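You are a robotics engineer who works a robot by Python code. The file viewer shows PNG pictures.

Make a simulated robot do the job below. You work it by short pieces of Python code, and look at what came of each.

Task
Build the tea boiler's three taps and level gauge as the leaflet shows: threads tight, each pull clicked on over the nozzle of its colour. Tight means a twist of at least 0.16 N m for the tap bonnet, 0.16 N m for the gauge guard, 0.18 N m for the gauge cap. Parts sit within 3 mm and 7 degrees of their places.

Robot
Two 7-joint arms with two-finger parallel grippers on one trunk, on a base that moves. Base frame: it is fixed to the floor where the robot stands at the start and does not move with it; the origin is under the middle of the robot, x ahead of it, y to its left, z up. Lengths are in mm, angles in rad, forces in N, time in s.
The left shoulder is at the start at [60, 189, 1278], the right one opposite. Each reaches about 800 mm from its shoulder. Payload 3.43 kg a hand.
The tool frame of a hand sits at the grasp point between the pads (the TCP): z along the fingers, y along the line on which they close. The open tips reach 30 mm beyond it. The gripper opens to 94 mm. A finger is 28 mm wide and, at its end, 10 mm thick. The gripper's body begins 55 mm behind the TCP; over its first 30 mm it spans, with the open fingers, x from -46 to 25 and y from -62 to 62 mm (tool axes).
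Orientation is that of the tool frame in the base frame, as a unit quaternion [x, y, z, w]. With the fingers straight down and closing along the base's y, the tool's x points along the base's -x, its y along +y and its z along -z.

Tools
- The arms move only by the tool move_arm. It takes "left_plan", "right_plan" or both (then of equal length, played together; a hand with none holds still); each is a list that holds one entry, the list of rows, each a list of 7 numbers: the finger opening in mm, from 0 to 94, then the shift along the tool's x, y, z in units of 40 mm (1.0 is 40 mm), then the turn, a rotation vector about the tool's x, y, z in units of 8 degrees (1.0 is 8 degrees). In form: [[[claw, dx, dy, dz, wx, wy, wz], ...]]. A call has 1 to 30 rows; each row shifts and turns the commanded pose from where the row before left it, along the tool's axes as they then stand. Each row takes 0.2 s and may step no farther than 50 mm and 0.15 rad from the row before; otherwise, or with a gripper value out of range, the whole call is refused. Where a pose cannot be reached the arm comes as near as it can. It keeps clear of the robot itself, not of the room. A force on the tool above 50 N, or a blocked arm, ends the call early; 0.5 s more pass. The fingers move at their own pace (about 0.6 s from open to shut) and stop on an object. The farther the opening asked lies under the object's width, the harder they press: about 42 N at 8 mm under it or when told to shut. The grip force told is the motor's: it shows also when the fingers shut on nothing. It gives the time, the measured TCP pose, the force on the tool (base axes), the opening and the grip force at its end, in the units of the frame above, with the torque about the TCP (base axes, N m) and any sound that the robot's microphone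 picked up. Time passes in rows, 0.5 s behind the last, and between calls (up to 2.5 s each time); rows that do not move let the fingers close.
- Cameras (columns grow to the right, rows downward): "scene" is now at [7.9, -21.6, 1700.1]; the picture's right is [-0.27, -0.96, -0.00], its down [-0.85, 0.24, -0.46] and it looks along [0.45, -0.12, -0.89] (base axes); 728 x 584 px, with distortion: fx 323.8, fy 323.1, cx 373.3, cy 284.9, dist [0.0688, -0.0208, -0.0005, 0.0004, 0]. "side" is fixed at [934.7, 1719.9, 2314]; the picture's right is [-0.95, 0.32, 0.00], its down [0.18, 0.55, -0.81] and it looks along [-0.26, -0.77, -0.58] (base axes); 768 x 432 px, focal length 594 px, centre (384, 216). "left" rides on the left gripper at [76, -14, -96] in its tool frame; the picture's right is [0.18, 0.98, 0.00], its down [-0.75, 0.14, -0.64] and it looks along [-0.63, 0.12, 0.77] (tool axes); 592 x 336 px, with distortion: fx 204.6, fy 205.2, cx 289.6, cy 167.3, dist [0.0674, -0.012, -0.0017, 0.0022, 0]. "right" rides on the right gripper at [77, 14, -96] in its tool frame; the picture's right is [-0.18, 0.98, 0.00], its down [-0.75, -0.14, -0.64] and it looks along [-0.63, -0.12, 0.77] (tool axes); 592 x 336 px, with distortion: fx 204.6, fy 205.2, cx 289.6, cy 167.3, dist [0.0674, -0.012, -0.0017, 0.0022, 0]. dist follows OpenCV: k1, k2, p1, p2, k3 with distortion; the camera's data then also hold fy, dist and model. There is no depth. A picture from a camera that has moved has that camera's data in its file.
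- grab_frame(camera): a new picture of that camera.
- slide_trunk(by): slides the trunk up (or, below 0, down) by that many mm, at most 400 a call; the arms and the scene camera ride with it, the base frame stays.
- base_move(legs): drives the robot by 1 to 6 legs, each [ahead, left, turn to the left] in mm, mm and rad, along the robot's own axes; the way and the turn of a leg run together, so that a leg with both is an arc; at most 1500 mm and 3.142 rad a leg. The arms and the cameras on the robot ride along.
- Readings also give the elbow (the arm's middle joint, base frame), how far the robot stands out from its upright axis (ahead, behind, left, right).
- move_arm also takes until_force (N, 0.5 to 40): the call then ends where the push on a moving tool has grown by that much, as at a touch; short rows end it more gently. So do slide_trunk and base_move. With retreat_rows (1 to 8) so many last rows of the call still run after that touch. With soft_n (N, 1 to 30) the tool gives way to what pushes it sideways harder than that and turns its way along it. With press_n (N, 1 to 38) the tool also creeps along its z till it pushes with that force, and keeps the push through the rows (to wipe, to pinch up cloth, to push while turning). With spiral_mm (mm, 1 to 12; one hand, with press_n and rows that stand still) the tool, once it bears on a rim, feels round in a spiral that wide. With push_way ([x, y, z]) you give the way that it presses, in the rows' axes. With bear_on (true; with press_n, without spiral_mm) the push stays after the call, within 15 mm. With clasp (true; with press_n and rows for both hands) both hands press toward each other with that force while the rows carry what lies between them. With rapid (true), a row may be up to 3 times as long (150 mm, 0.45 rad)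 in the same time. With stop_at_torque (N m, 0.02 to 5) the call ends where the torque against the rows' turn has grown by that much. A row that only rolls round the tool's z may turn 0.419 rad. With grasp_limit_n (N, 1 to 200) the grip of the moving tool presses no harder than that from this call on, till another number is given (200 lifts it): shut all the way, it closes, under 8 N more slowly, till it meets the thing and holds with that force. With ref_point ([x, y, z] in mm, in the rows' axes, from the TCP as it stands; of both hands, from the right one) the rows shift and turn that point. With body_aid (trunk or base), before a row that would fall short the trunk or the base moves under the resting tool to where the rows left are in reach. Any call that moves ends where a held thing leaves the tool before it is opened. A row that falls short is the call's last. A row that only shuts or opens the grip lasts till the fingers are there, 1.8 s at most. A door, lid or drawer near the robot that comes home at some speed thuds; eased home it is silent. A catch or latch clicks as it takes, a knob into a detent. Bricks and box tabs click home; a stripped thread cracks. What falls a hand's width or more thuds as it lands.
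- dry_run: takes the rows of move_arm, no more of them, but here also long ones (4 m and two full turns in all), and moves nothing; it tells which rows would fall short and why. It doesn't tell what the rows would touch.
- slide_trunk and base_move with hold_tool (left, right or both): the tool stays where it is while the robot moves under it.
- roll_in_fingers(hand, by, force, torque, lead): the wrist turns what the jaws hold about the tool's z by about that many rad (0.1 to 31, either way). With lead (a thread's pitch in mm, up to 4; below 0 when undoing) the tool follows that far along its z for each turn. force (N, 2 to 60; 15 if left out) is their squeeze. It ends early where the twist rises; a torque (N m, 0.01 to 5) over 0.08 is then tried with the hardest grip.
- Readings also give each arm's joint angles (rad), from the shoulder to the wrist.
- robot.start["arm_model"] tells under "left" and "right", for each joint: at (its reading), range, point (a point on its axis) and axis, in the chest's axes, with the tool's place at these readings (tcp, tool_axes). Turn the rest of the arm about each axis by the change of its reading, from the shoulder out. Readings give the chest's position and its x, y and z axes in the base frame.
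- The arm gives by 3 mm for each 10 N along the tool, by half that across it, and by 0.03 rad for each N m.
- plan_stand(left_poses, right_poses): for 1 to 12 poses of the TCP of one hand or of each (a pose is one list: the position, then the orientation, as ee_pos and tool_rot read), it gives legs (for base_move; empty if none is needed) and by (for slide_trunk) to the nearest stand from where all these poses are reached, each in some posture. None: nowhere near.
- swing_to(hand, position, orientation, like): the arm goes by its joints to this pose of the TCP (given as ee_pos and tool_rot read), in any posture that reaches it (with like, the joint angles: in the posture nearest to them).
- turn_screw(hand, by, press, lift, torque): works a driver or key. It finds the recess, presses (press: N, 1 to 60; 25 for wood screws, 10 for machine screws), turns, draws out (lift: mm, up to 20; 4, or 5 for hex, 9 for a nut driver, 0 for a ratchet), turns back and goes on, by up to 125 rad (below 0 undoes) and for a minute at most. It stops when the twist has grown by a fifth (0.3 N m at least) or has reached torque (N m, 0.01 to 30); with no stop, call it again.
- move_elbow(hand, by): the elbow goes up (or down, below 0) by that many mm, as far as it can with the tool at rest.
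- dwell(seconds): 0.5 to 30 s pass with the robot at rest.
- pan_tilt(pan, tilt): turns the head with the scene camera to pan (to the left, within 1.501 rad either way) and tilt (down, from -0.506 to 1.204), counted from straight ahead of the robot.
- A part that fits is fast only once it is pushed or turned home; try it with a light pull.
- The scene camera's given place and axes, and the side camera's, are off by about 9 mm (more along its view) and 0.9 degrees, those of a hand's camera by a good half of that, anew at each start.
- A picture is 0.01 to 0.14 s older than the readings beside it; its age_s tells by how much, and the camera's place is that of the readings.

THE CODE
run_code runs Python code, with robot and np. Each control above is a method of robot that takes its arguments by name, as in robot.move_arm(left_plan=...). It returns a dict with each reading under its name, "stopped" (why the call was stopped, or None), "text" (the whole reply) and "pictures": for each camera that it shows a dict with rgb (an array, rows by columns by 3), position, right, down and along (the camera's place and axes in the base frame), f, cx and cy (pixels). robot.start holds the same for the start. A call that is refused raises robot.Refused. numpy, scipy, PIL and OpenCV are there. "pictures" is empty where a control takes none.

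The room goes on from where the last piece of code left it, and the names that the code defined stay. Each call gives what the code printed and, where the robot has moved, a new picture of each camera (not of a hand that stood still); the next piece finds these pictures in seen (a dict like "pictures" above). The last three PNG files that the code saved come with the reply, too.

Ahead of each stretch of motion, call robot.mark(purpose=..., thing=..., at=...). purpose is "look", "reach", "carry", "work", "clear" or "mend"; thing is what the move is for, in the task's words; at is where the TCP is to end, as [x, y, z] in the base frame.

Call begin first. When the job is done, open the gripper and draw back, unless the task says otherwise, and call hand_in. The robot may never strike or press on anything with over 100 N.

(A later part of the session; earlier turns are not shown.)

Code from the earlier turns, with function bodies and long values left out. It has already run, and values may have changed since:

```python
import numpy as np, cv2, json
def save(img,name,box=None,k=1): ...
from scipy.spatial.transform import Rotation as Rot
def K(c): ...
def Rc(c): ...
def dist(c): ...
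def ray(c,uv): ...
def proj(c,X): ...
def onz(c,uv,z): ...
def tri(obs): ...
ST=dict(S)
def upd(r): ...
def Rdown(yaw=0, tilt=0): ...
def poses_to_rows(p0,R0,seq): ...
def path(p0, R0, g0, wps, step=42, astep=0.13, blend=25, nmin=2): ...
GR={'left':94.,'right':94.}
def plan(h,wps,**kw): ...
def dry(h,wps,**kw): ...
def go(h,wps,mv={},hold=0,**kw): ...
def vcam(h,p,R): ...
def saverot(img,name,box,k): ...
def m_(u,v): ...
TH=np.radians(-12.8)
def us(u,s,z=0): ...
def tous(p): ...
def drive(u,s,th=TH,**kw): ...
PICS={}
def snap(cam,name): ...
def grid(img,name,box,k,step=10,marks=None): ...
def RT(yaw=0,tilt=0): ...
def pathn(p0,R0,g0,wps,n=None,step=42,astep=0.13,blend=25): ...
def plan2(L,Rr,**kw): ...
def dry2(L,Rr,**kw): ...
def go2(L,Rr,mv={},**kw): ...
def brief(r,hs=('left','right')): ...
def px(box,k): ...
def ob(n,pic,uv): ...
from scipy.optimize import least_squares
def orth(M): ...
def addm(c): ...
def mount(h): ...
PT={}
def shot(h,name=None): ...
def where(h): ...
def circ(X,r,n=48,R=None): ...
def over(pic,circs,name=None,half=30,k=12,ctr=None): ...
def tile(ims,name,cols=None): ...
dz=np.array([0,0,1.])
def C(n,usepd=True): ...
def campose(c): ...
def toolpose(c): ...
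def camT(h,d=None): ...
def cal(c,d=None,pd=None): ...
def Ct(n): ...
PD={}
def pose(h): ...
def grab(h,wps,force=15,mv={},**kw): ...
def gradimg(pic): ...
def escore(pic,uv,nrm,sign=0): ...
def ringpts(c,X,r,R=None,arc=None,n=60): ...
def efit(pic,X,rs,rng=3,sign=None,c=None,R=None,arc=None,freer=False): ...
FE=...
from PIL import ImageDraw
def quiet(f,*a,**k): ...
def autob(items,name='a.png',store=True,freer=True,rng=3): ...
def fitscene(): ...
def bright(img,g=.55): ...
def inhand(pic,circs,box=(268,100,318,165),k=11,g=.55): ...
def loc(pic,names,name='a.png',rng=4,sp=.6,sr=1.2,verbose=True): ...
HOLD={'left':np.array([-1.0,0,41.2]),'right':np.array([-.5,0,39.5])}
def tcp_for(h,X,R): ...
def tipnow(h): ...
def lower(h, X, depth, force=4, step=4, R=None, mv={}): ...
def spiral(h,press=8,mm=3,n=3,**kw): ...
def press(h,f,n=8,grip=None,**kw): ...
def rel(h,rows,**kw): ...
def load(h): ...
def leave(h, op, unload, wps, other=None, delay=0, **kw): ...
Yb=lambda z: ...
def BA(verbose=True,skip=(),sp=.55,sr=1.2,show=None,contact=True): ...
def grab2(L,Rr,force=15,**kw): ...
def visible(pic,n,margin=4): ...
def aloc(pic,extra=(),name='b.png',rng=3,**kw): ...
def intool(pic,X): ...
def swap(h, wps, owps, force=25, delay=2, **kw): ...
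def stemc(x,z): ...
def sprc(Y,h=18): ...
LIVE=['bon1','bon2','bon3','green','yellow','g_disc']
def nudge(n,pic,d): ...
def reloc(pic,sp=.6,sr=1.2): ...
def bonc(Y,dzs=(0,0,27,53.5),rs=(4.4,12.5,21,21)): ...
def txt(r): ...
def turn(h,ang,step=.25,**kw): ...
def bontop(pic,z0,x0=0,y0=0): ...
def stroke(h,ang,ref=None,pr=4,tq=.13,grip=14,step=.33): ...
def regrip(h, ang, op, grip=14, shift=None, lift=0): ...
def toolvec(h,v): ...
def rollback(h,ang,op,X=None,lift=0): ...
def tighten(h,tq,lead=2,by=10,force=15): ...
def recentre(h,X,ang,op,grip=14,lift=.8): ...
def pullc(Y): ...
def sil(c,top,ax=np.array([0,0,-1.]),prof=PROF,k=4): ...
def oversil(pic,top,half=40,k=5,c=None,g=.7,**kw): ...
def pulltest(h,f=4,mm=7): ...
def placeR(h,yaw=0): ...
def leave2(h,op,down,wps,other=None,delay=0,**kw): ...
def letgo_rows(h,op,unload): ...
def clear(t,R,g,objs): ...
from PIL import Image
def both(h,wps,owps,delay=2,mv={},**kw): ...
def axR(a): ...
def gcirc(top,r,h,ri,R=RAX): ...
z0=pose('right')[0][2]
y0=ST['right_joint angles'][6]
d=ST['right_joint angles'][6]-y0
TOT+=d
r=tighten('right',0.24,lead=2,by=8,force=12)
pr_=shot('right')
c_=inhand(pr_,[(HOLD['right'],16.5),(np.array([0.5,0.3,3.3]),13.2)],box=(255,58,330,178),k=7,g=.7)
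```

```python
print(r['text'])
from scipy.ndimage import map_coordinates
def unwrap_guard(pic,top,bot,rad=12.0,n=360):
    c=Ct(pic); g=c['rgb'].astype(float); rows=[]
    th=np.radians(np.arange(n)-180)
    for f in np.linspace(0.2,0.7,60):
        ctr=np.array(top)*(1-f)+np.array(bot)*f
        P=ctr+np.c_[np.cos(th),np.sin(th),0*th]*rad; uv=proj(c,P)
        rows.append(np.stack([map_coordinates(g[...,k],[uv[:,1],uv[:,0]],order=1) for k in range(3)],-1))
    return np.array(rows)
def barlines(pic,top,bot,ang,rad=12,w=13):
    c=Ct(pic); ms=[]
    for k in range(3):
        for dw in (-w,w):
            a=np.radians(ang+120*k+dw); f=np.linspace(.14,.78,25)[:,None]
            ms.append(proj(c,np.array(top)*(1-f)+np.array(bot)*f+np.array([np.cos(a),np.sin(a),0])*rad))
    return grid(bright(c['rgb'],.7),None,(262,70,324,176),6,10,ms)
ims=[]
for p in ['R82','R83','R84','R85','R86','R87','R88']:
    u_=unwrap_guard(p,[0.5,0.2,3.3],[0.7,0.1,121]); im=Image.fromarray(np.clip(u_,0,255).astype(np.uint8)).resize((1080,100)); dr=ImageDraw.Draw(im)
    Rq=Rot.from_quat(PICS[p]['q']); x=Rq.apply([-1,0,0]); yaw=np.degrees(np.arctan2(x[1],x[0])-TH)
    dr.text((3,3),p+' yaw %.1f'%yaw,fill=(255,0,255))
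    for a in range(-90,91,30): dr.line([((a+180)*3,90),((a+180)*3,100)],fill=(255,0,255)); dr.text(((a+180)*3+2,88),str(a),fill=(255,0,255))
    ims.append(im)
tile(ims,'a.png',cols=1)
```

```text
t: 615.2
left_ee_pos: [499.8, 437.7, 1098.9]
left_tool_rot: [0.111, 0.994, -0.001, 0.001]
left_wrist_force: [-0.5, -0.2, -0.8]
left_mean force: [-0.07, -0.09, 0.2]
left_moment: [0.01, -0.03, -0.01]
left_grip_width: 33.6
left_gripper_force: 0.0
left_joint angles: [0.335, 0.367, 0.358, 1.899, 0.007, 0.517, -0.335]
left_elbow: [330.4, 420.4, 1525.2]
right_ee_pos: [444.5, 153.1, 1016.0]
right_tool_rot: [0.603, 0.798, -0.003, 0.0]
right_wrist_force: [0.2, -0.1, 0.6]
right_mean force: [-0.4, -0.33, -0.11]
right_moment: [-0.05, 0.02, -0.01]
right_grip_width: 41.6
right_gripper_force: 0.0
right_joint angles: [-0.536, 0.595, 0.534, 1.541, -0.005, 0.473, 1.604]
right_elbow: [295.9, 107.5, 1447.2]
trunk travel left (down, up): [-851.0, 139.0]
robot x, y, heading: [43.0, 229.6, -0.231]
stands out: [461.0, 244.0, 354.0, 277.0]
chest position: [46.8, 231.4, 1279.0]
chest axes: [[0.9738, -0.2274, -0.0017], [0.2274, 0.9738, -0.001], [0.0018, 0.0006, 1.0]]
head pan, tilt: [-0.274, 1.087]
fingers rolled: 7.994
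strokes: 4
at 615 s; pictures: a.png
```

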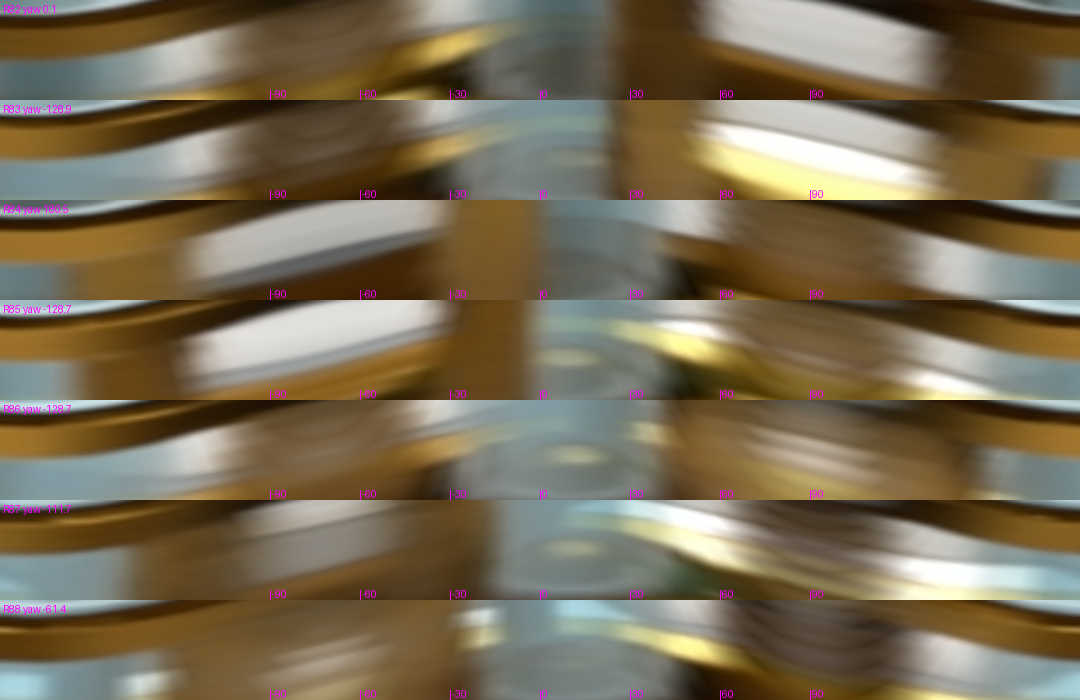

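```python
rows=[[36,1.1/40,-0.35/40,0,0,0,0]]+[[36,0,0,0,0,0,-0.36/np.radians(8)]]*3
r=rel('right',rows,grasp_limit_n=200); GR['right']=36
r=tighten('right',0.24,lead=2,by=1.8,force=24)
print([l for l in r['text'].split('\n') if not any(l.startswith(k) for k in('left','right','t:','trunk','robot x','stands','chest','head'))])
where('right'); pr_=shot('right'); print(pr_)
ims=[]
for p in ['R88',pr_]:
    u_=unwrap_guard(p,[0.5,0.2,3.3],[0.7,0.1,121]); im=Image.fromarray(np.clip(u_,0,255).astype(np.uint8)).resize((1080,100)); dr=ImageDraw.Draw(im)
    Rq=Rot.from_quat(PICS[p]['q']); x=Rq.apply([-1,0,0]); yaw=np.degrees(np.arctan2(x[1],x[0])-TH)
    dr.text((3,3),p+' yaw %.1f'%yaw,fill=(255,0,255))
    for a in range(-90,91,30): dr.line([((a+180)*3,90),((a+180)*3,100)],fill=(255,0,255)); dr.text(((a+180)*3+2,88),str(a),fill=(255,0,255))
    ims.append(im)
tile(ims,'b.png',cols=1)
tile([inhand(pr_,[(HOLD['right'],16.5),(np.array([0.5,0.3,3.3]),13.2)],box=(255,58,330,178),k=7,g=.7)],'a.png')
```

```text
t 616.5 stopped None []
  right us [ 397.5  247.6 1015.1] yaw 1.0 z [0.002, 0.002, -1.0] F [ 0.2 -0.6  1. ] M [0.06, 0.01, 0.02] grip 35.7 0.1
   {"right joints allow a turn about the tool's z of": [2.443, -3.491]}
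t 628.0 stopped the twist at the wrist rose to the torque asked for []
  right us [ 397.5  248.  1015.3] yaw -20.1 z [-0.009, -0.015, -1.0] F [-0.4  0.7  0.3] M [-0.01, 0.02, 0.01] grip 42.1 0.1
   {'left_mean force': [-0.13, 0.27, 0.02], 'right_mean force': [-0.24, -0.09, -0.03], 'fingers rolled': 0.297, 'strokes': 2}
['fingers rolled: 0.297', 'strokes: 2', 'stopped: the twist at the wrist rose to the torque asked for']
  true right [397.67, 249.21, 1015.03] yaw -20.07 z [-0.0087, -0.0165, -0.9998]
R89
at 628 s; pictures: scene, right, side, b.png, a.png
```

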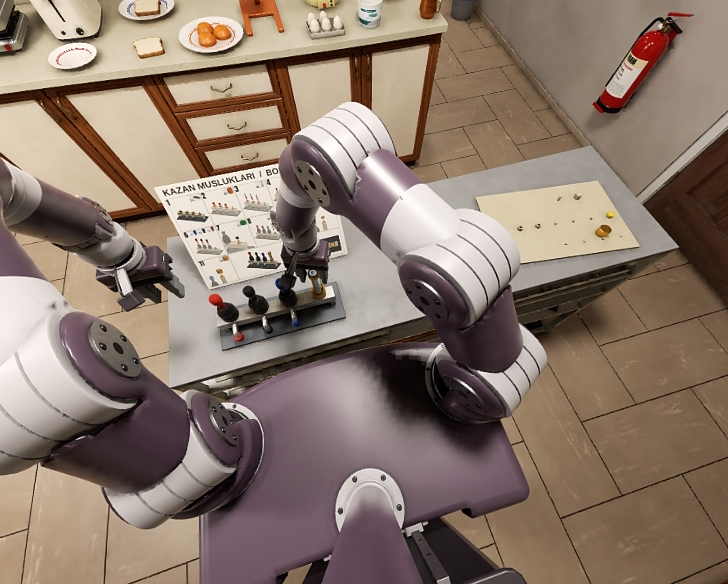

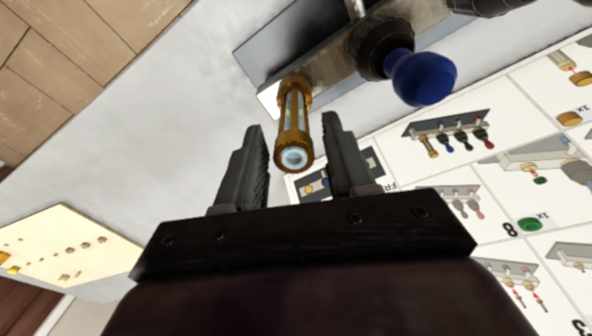

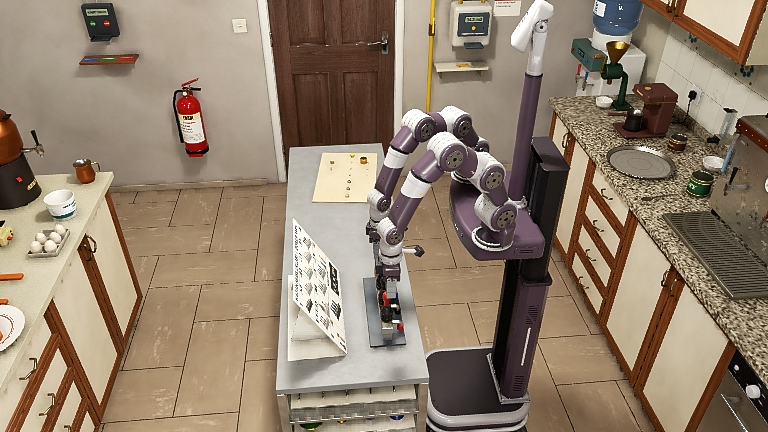

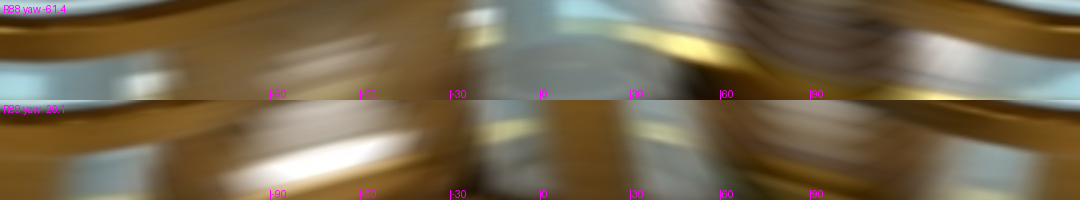

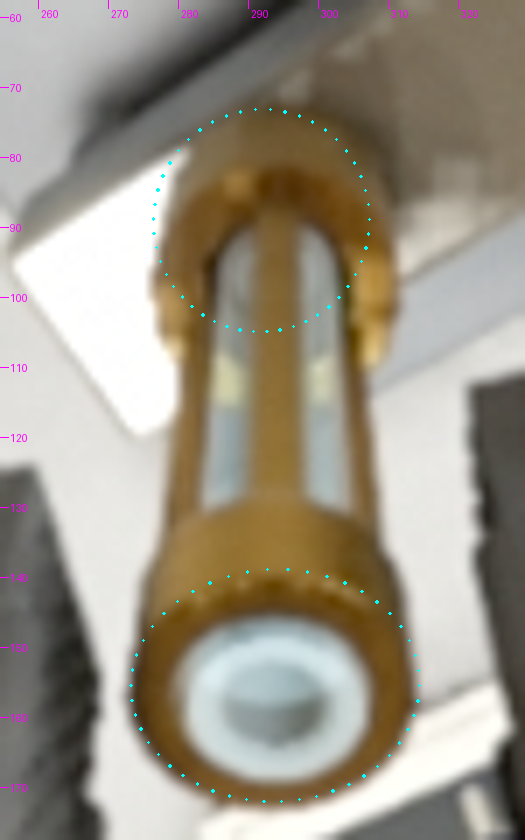

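```python
Y=PT['yellow']; 
def seenin(X,maxd=330,last={'L':87,'R':80}):
    out=[]
    for p in PICS:
        if not (p[0] in 'LR' and p[1:].isdigit()): continue
        if int(p[1:])>last[p[0]]: continue
        try: c=C(p)
        except Exception as e: continue
        d=X-c['position']; n=np.linalg.norm(d); uv=proj(c,X)[0]
        if n<maxd and 8<uv[0]<584 and 8<uv[1]<(185 if 130<uv[0]<480 else 300) and d@np.array(c['along'])>0.3*n:
            out.append(p); print(p,round(n),np.round(tous(d/n),2),np.round(uv,1),p in PD)
    return out
py=seenin(Y,260); print()
CP=us(403,-662,848); pc=seenin(CP,300)
```

```text
L12 240 [ 0.5 -0.7 -0.6] [ 49.9 144.3] True
R20 257 [-0.5 -0.3 -0.8] [217.7 124.2] True
R21 194 [-0.6 -0.4 -0.7] [193. 172.] True
R38 209 [ 0.6 -0.  -0.8] [307.1 159.8] True
R62 174 [ 0.4 -0.4 -0.8] [219.5 136. ] True
L72 231 [ 0.3 -0.4 -0.8] [156.1  60.4] True
L73 191 [ 0.3 -0.5 -0.8] [116.5  77.5] True
R68 186 [ 0.4 -0.6 -0.7] [168.6  90.5] True
R69 147 [ 0.4 -0.7 -0.6] [134.8 120. ] False

R4 279 [ 0.1 -0.5 -0.9] [162.   36.4] True
L12 175 [ 0.4 -0.6 -0.7] [113.   95.8] True
R20 269 [-0.6 -0.1 -0.8] [134.2  89.7] True
R21 212 [-0.8 -0.1 -0.6] [ 64.8 134.2] True
R38 184 [ 0.4  0.3 -0.9] [376.6 100.7] True
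R39 152 [ 0.5  0.4 -0.8] [397.6 126.6] True
R62 136 [ 0.2 -0.1 -1. ] [279.8  44.5] True
at 628 s; pictures: none, as the robot has not moved
```

```python
def overb(pic,circs,half=30,k=12,g=.7):
    c=C(pic); ms=[proj(c,circ(*a)) for a in circs]; m=np.concatenate(ms); ctr=(m.max(0)+m.min(0))/2
    x,y=int(ctr[0]),int(ctr[1]); return grid(bright(c['rgb'],g),None,(x-half,y-half,x+half,y+half),k,10,ms)
ims=[overb(p,[(Y,10.2),(Y-6*dz,10.2),(np.r_[Y[:2],829],4)],half=h,k=k) for p,h,k in [('L12',30,7),('R21',21,10),('R38',21,10),('R62',21,10),('R68',21,10),('R69',30,7)]]
tile(ims,'a.png',cols=3)
ims=[overb(p,[(CP,16),(np.r_[CP[:2],829],16)],half=h,k=k) for p,h,k in [('L12',42,5),('R20',30,7),('R21',42,5),('R38',30,7),('R39',42,5),('R62',42,5)]]
tile(ims,'b.png',cols=3)
im=Image.fromarray(PICS['R89']['rgb'][30:260,400:592]).rotate(180).resize((192*5,230*5),Image.BICUBIC); im.save('c.png')
```

```text
at 628 s; pictures: a.png, b.png, c.png
```

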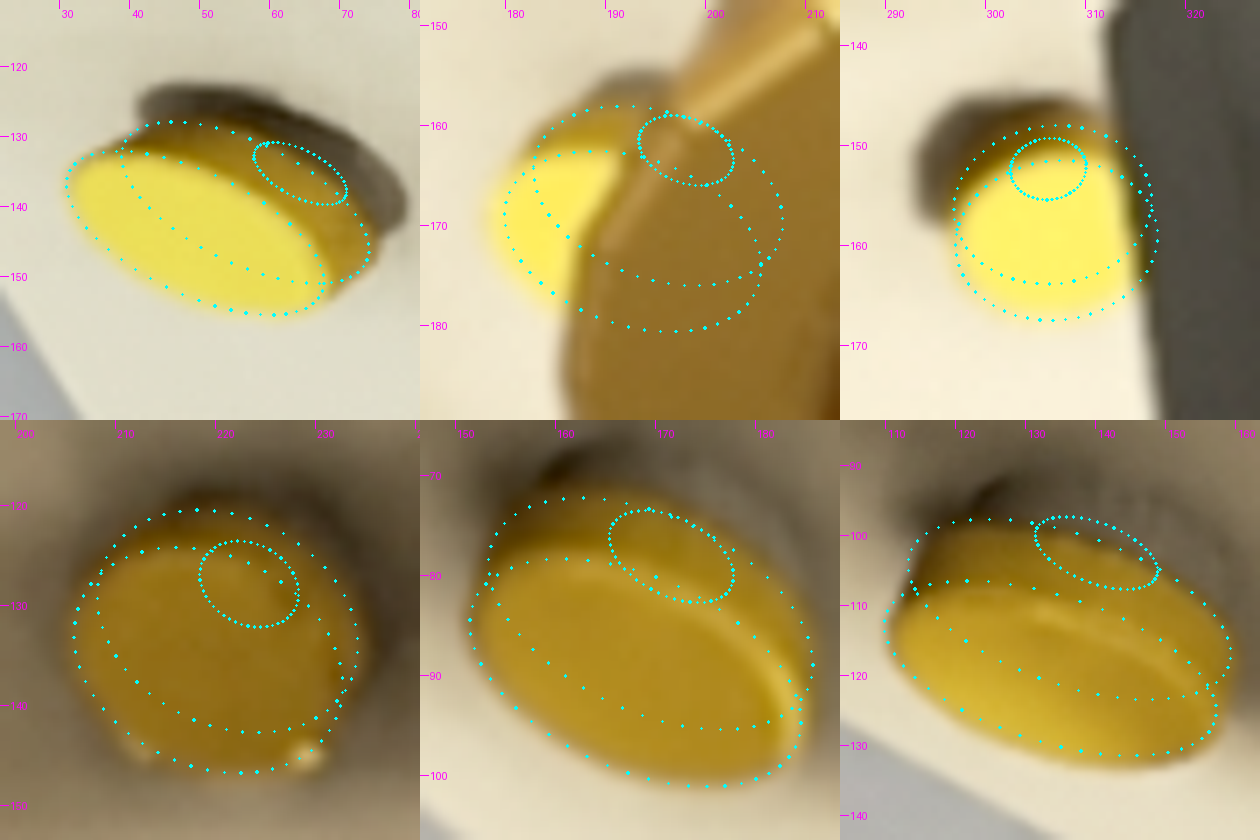

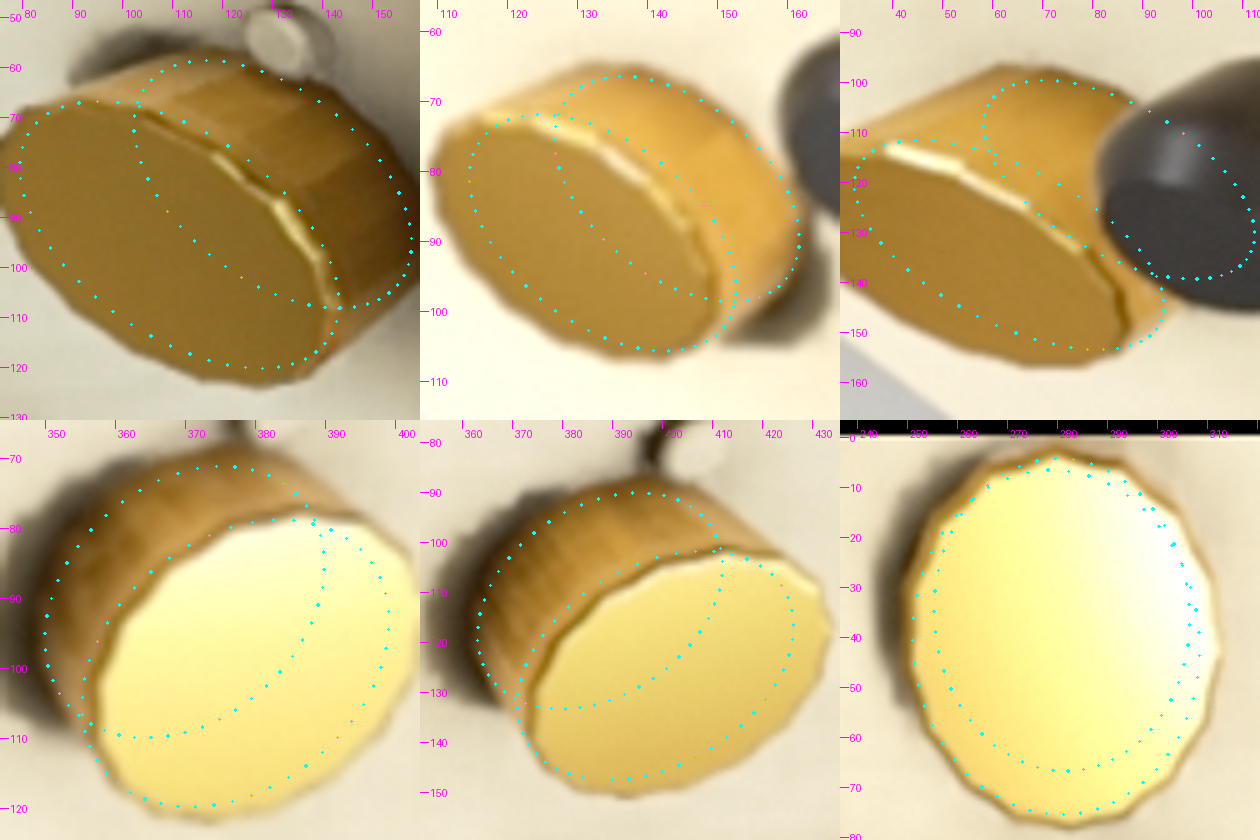

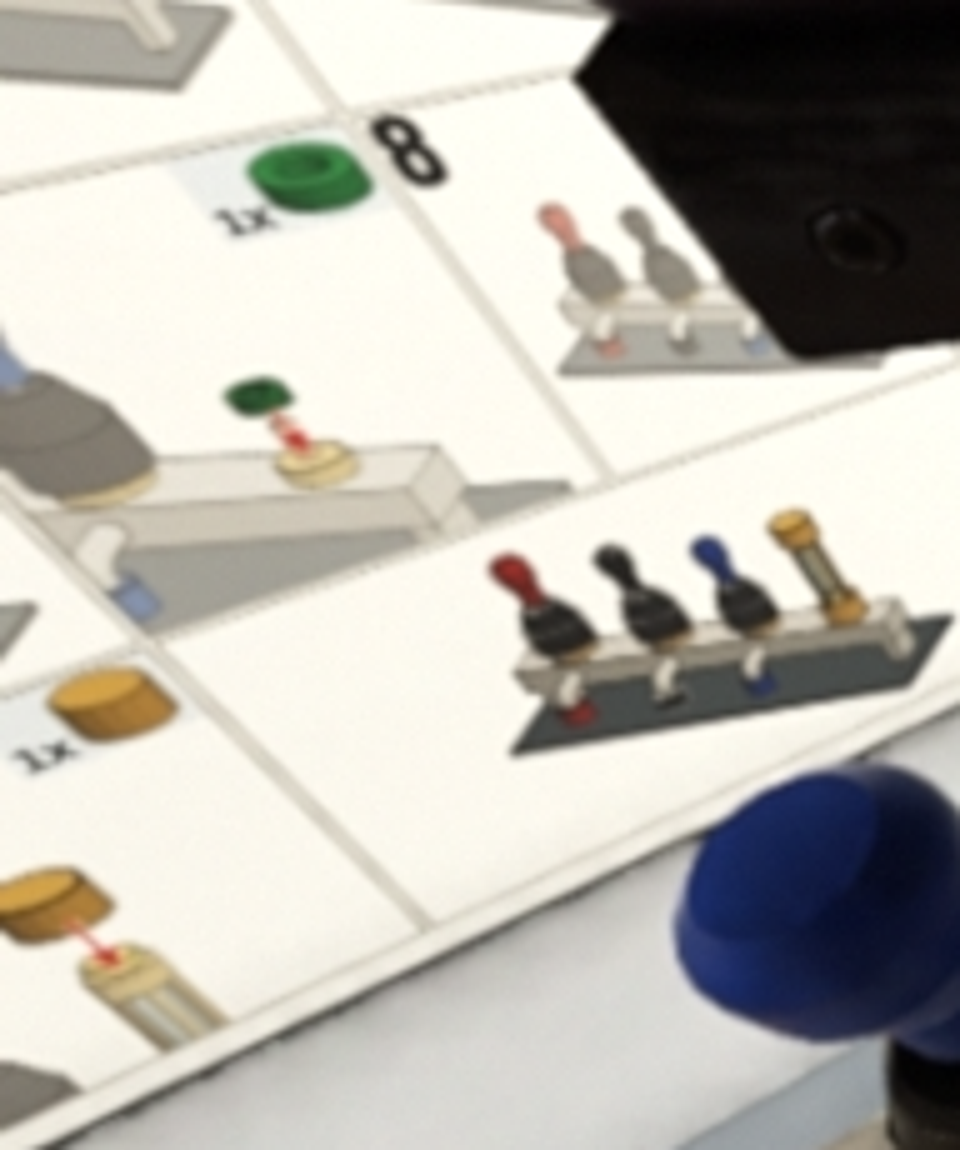

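```python
print(FE['cap'],FE['yellow'])
ctr={'L12':(107.3,95.6),'R20':(129.3,89.5),'R38':(380.3,100.0),'R39':(403.3,125.9),'R62':(281.2,40.6)}
def fit(x):
    return np.concatenate([proj(C(p),circ(x[:3],17.0)).mean(0)*0+ (lambda m:(m.max(0)+m.min(0))/2)(proj(C(p),circ(x[:3],17.0,96)))-np.array(uv) for p,uv in ctr.items()])
s=least_squares(fit,CP); print(tous(s.x),np.round(s.fun,2)); CP=s.x
ims=[overb(p,[(CP,17),(np.r_[CP[:2],829],17)],half=h,k=k) for p,h,k in [('L12',52,4),('R20',35,6),('R21',52,4),('R38',35,6),('R39',42,5),('R62',42,5)]]
tile(ims,'b.png',cols=3)
```

```text
([15], [0]) ([10], [0])
[ 402.4 -661.1  852.4] [ 0.3 -0.5  0.3 -0.   0.2  0.3  0.2  0.7 -0.4 -0.4]
at 628 s; pictures: b.png
```

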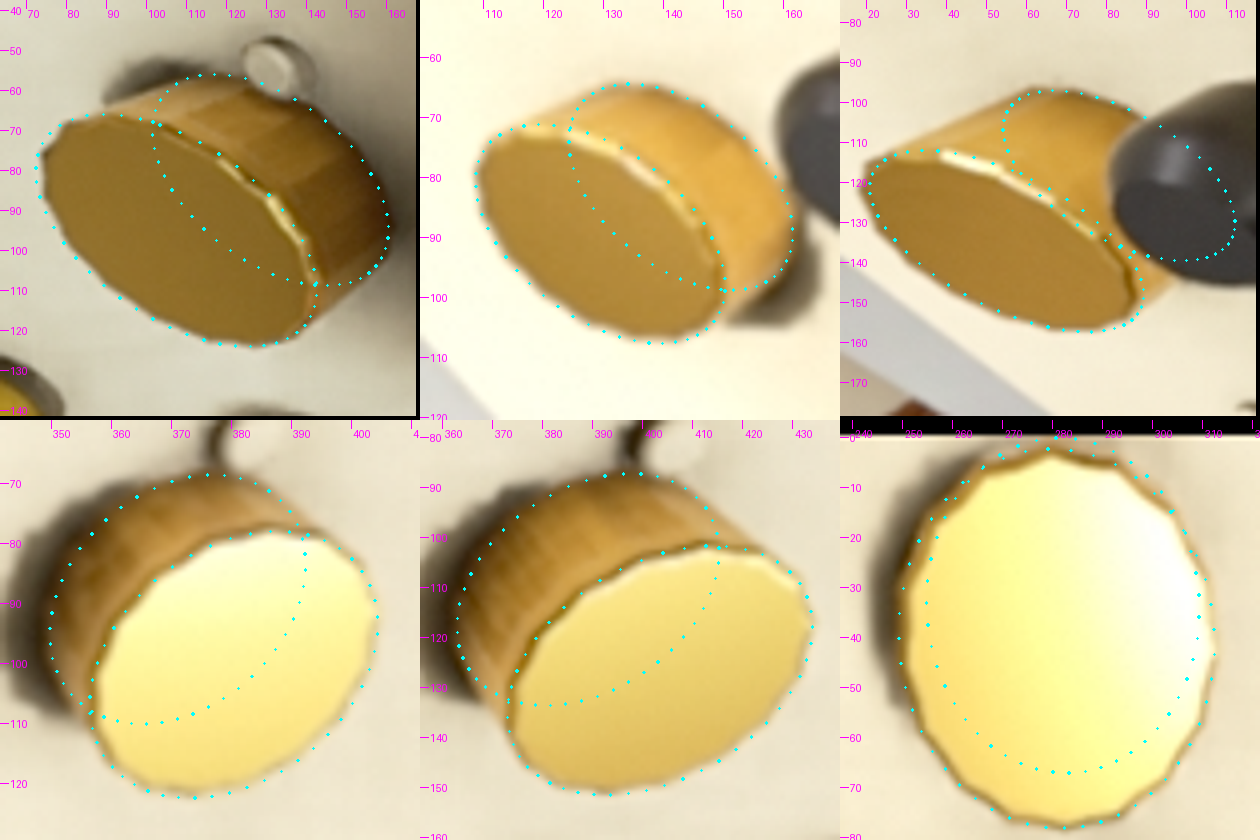

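```python
PT['cap']=CP
p0,R0=pose('right')
robot.mark(purpose='clear',thing='gauge guard',at=[float(x) for x in us(436,31,985)])
wr=[(p0+58*dz,RT(-14),42),(us(410,150,1070),RT(-6),38),(us(436,31,985),RT(),34)]
d=dry('right',wr,step=36,blend=20)
if 'every row' in d['text']:
    r=go('right',wr,step=36,blend=20)
    robot.mark(purpose='reach',thing='yellow seal',at=[float(x) for x in np.r_[Y[:2],866.3]])
    r=drive(10,-520)
    hy=np.r_[Y[:2],905]
    d=dry('right',[(hy,RT(),34),(np.r_[Y[:2],866],RT(),34)])
    if 'every row' in d['text']:
        r=go('right',[(hy,RT(),34)],step=30)
        pr_=shot('right'); print(pr_); where('right')
        tile([overb(pr_,[(Y,10.2),(Y-6*dz,10.2)],half=25,k=14,g=.8)],'a.png')
```

```text
10 every row is in reach
t 631.3 stopped None []
  right us [437.   29.7 984. ] yaw 0.2 z [0.002, 0.0, -1.0] F [ 0.1  0.9 -0.1] M [0.03, -0.02, 0.0] grip 34.4 0.1
   {"right joints allow a turn about the tool's z of": [2.967, -2.967]}
t 635.5 stopped None []
  left us [ 407.9 -200.9 1099.6] yaw 1.1 z [0.0, -0.002, -1.0] F [-0.6 -0.2  0. ] M [-0.01, -0.01, 0.0] grip 33.6 0.1
  right us [ 465.6 -705.7  984.6] yaw 1.4 z [0.002, 0.0, -1.0] F [ 0.2 -0.1 -0.5] M [-0.02, -0.02, -0.01] grip 34.4 0.1
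base [  16.8 -511.7    0. ] -11.745634800181875
4 every row is in reach
t 636.8 stopped None []
  right us [ 452.5 -723.1  905.5] yaw 0.1 z [-0.0, 0.002, -1.0] F [ 0.1 -0.7 -1.1] M [-0.01, -0.0, -0.04] grip 34.4 0.1
   {"right joints allow a turn about the tool's z of": [2.967, -2.793]}
R90
  true right [454.09, -723.02, 905.2] yaw 0.02 z [-0.0001, 0.0017, -1.0]
at 637 s; pictures: scene, right, left, side, a.png
```

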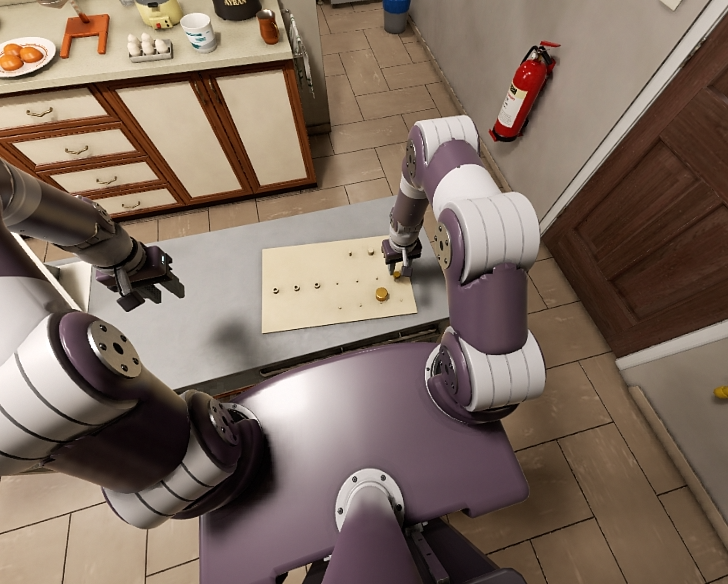

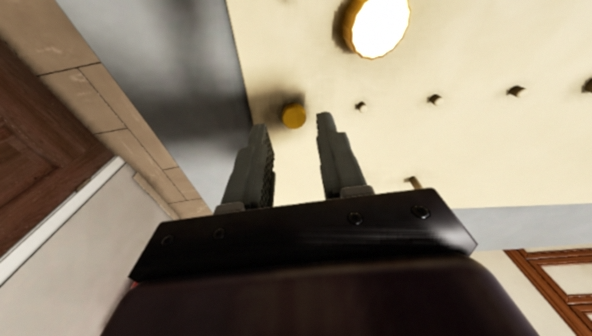

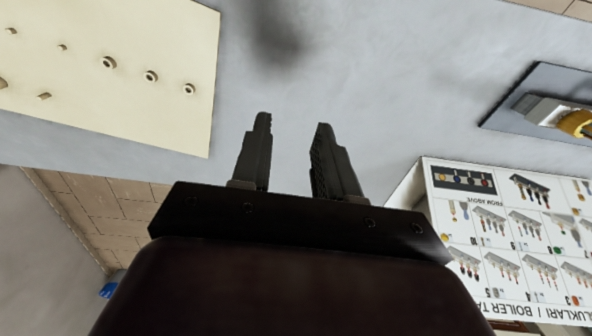

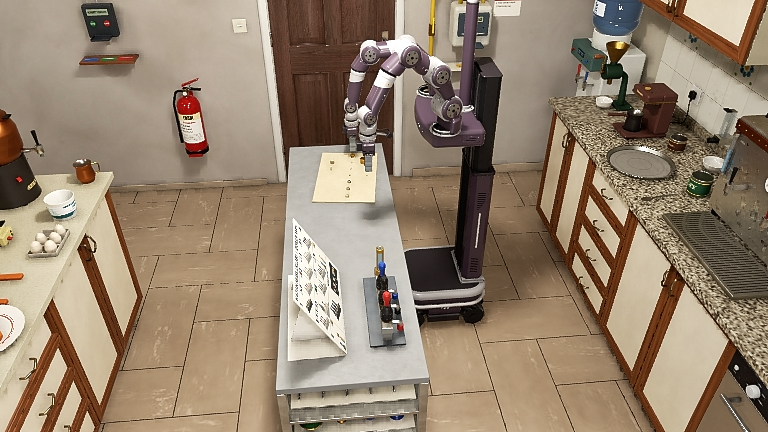

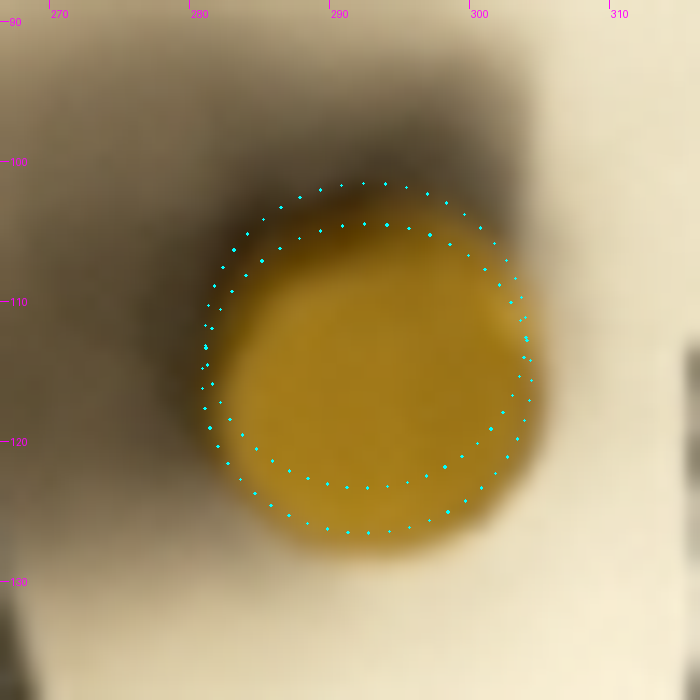

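```python
c=C('R90'); Y2=np.array(onz(c,proj(c,Y)[0]+np.array([1.0,1.7]),Y[2])); print(tous(Y2-Y))
t=np.r_[Y2[:2],866.3]
r=grab('right',[(t,RT(),31)],force=14,step=14)
where('right'); pr_=shot('right'); print(pr_,intool(pr_,Y2))
tile([overb(pr_,[(Y2,10.2),(Y2-6*dz,10.2)],half=30,k=12,g=.6),overb('R90',[(CP+Y2-Y,16.8)],half=45,k=8,g=1)],'a.png')
```

```text
[1.7 0.6 0. ]
t 639.0 stopped None []
  right us [ 457.9 -722.8  865.6] yaw -0.1 z [-0.004, -0.002, -1.0] F [-0.   0.6  0.4] M [-0.02, 0.01, -0.04] grip 20.3 11.4
   {'left_mean force': [0.25, -0.12, 0.06], 'right_mean force': [-0.18, -0.12, -0.07], "right joints allow a turn about the tool's z of": [2.967, -2.967]}
  true right [457.76, -723.12, 865.56] yaw 0.01 z [-0.0022, -0.0024, -1.0]
R91 [ 0.9  0.9 23.9]
at 639 s; pictures: scene, right, side, a.png
```

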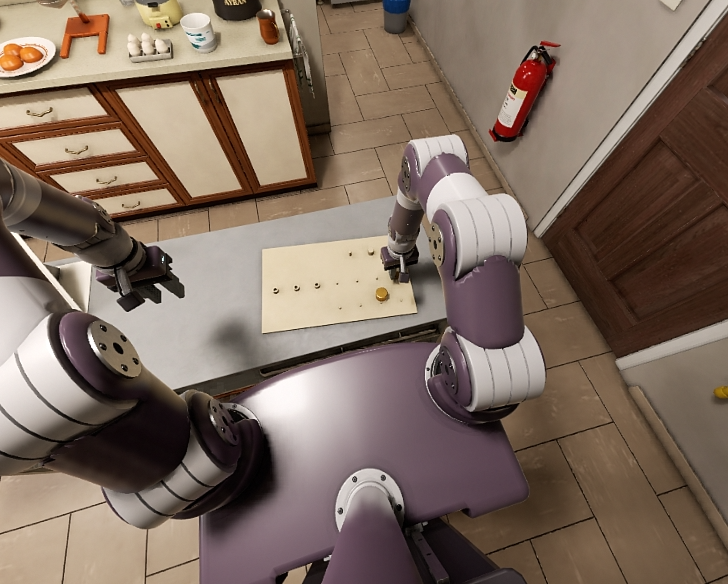

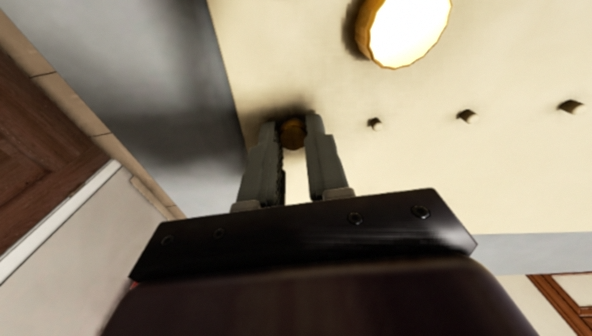

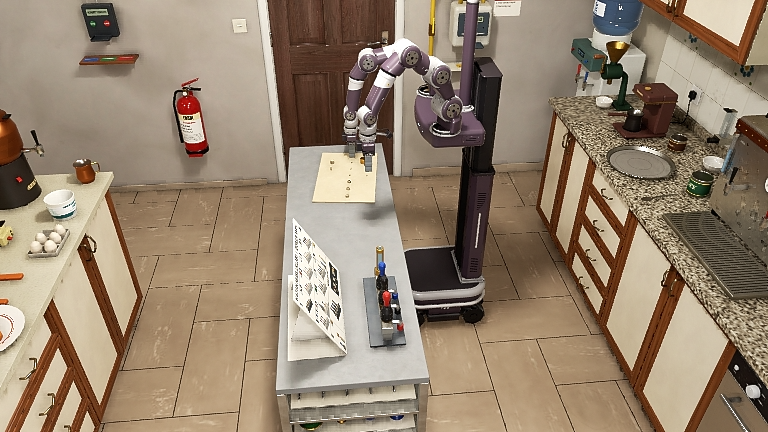

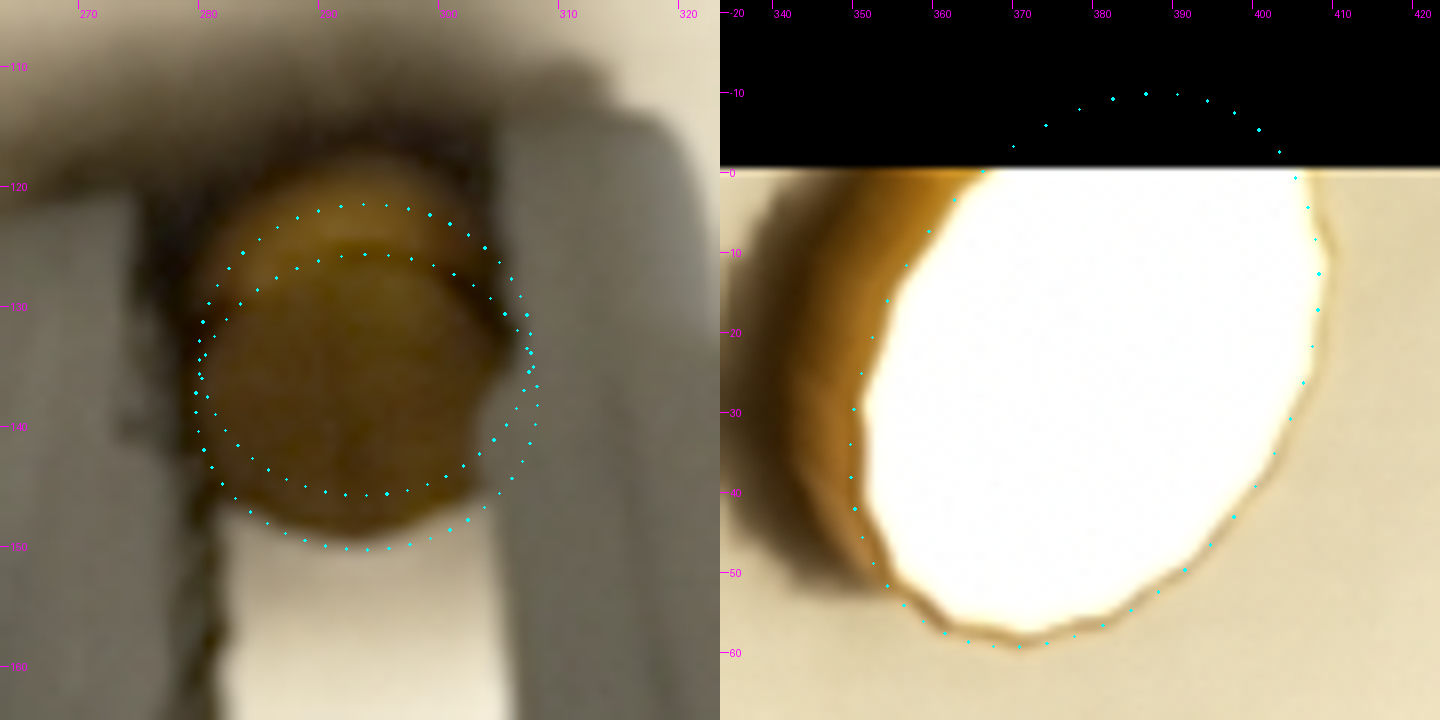

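```python
if 'yellow' in LIVE: LIVE.remove('yellow')
p0,_=pose('right')
hc=np.r_[CP[:2],912]
robot.mark(purpose='reach',thing='gauge cap',at=[float(x) for x in np.r_[CP[:2],863]])
r=both('right',[(p0+45*dz,RT(),0),(us(425,-895,1065),RT(),0)],[(hc+55*dz+us(0,50,0),RT(),50),(hc,RT(),50)],delay=0,step=34,blend=18)
pl=shot('left'); pr_=shot('right'); print(pl,pr_); where('left')
YT=np.array([1.7,0.3,24.2])
a=overb(pl,[(CP,16.8),(np.r_[CP[:2],829],16.8)],half=36,k=10,g=.9)
b=inhand(pr_,[(YT,10.2),(YT+[0,0,6],10.2),(YT+[0,0,12],4)],box=(262,100,322,160),k=12,g=.7)
tile([a,b],'a.png')
```

```text
16 every row is in reach
t 643.9 stopped None []
  left us [ 403.2 -659.7  911.9] yaw -0.1 z [0.002, 0.002, -1.0] F [ 0.1  0.6 -0.6] M [-0.04, 0.0, 0.01] grip 49.9 0.0
  right us [ 424.9 -896.4 1065.2] yaw -0.1 z [0.002, 0.004, -1.0] F [-0.7 -1.1  0.8] M [0.01, 0.01, 0.01] grip 20.1 11.3
   {"left joints allow a turn about the tool's z of": [3.665, -2.094], "right joints allow a turn about the tool's z of": [3.491, -2.443]}
L93 R92
  true left [403.34, -659.88, 912.22] yaw -0.02 z [0.0009, 0.0029, -1.0]
at 644 s; pictures: scene, right, left, side, a.png
```

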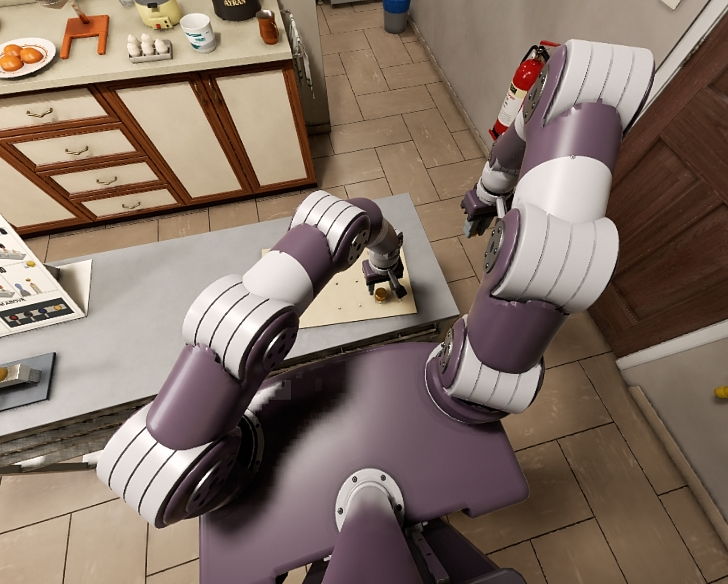

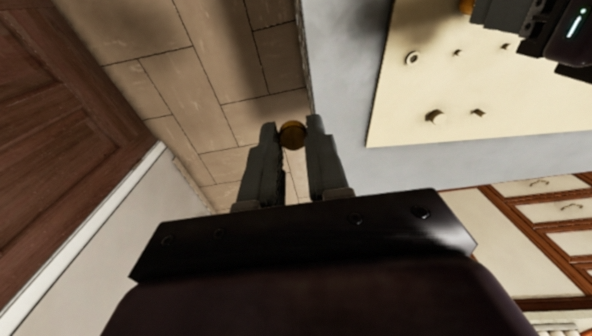

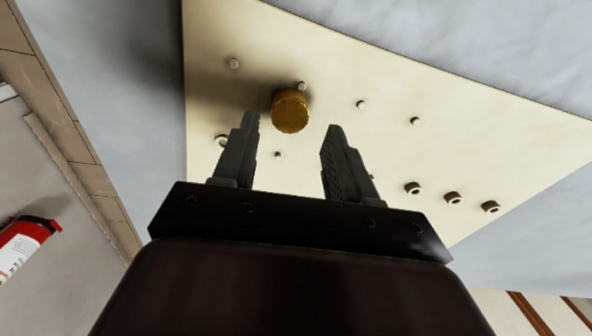

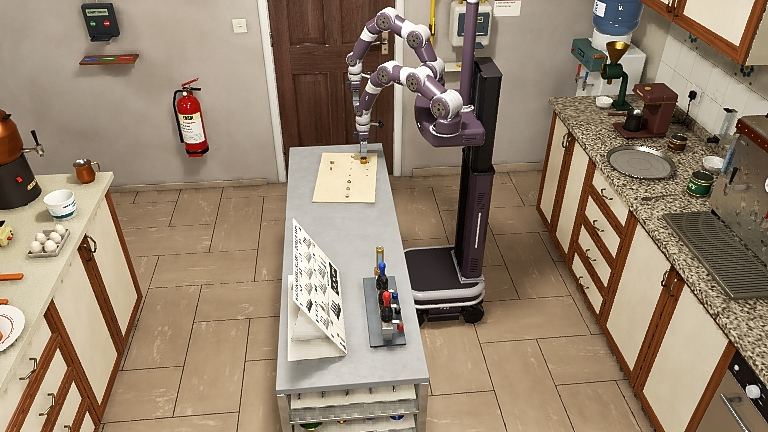

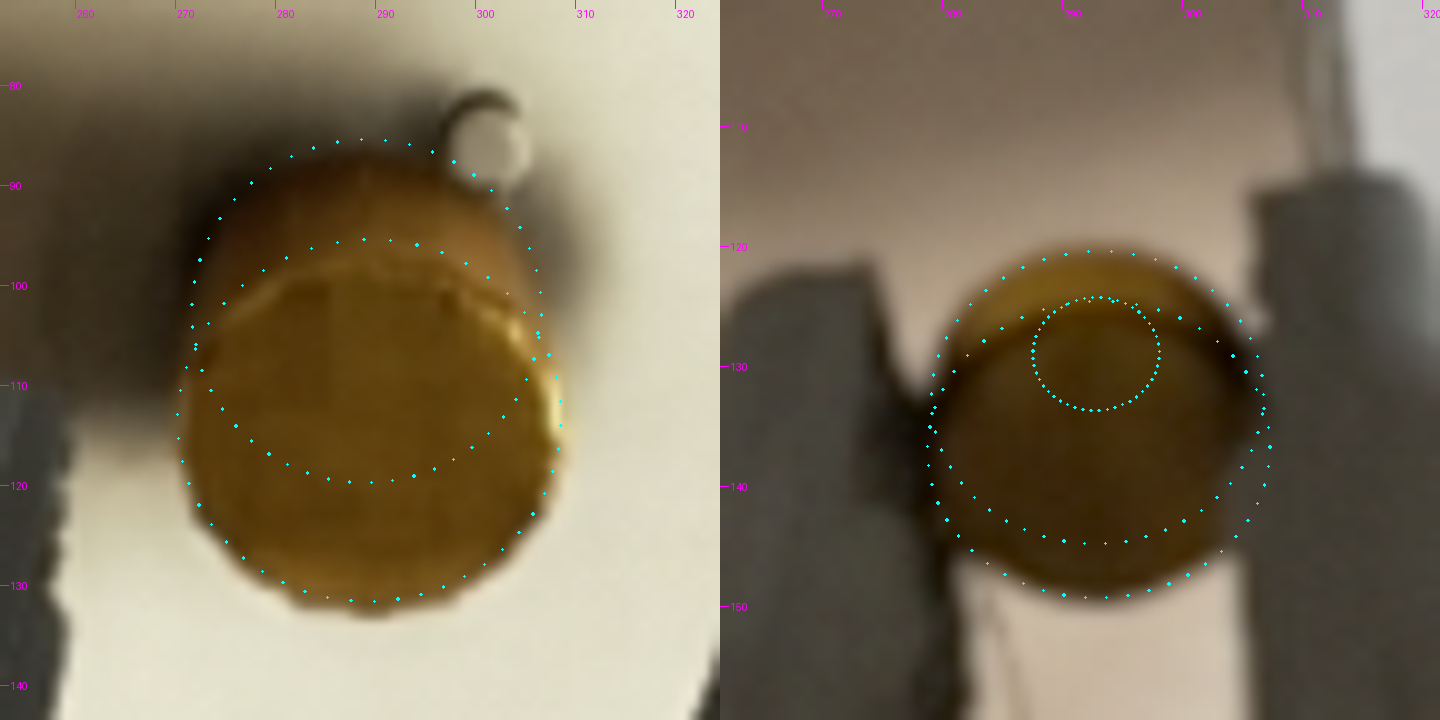

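```python
c=C('L93'); CP2=np.array(onz(c,proj(c,CP)[0]+np.array([0.1,1.5]),CP[2])); print(tous(CP2-CP))
t=np.r_[CP2[:2],863.5]
r=grab('left',[(t,RT(),47)],force=22,step=17)
where('left'); pl=shot('left'); print(pl,intool(pl,CP2),intool(pl,np.r_[CP2[:2],829]))
tile([overb(pl,[(CP2,16.8),(np.r_[CP2[:2],829],16.8)],half=40,k=10,g=.6)],'a.png')
```

```text
[1.4 0.4 0. ]
t 646.3 stopped None []
  left us [ 403.4 -662.2  863.8] yaw 0.1 z [-0.004, 0.004, -1.0] F [-0.2  0.7  0.5] M [-0.02, 0.04, -0.01] grip 34.2 21.0
   {'left_mean force': [-0.01, -0.23, 0.21], 'right_mean force': [-0.03, -0.2, 0.24], "left joints allow a turn about the tool's z of": [3.665, -2.094]}
  true left [403.87, -661.79, 863.69] yaw 0.07 z [-0.0037, 0.003, -1.0]
L94 [ 0.1  1.  11.3] [-0.   1.  34.7]
at 646 s; pictures: scene, left, side, a.png
```

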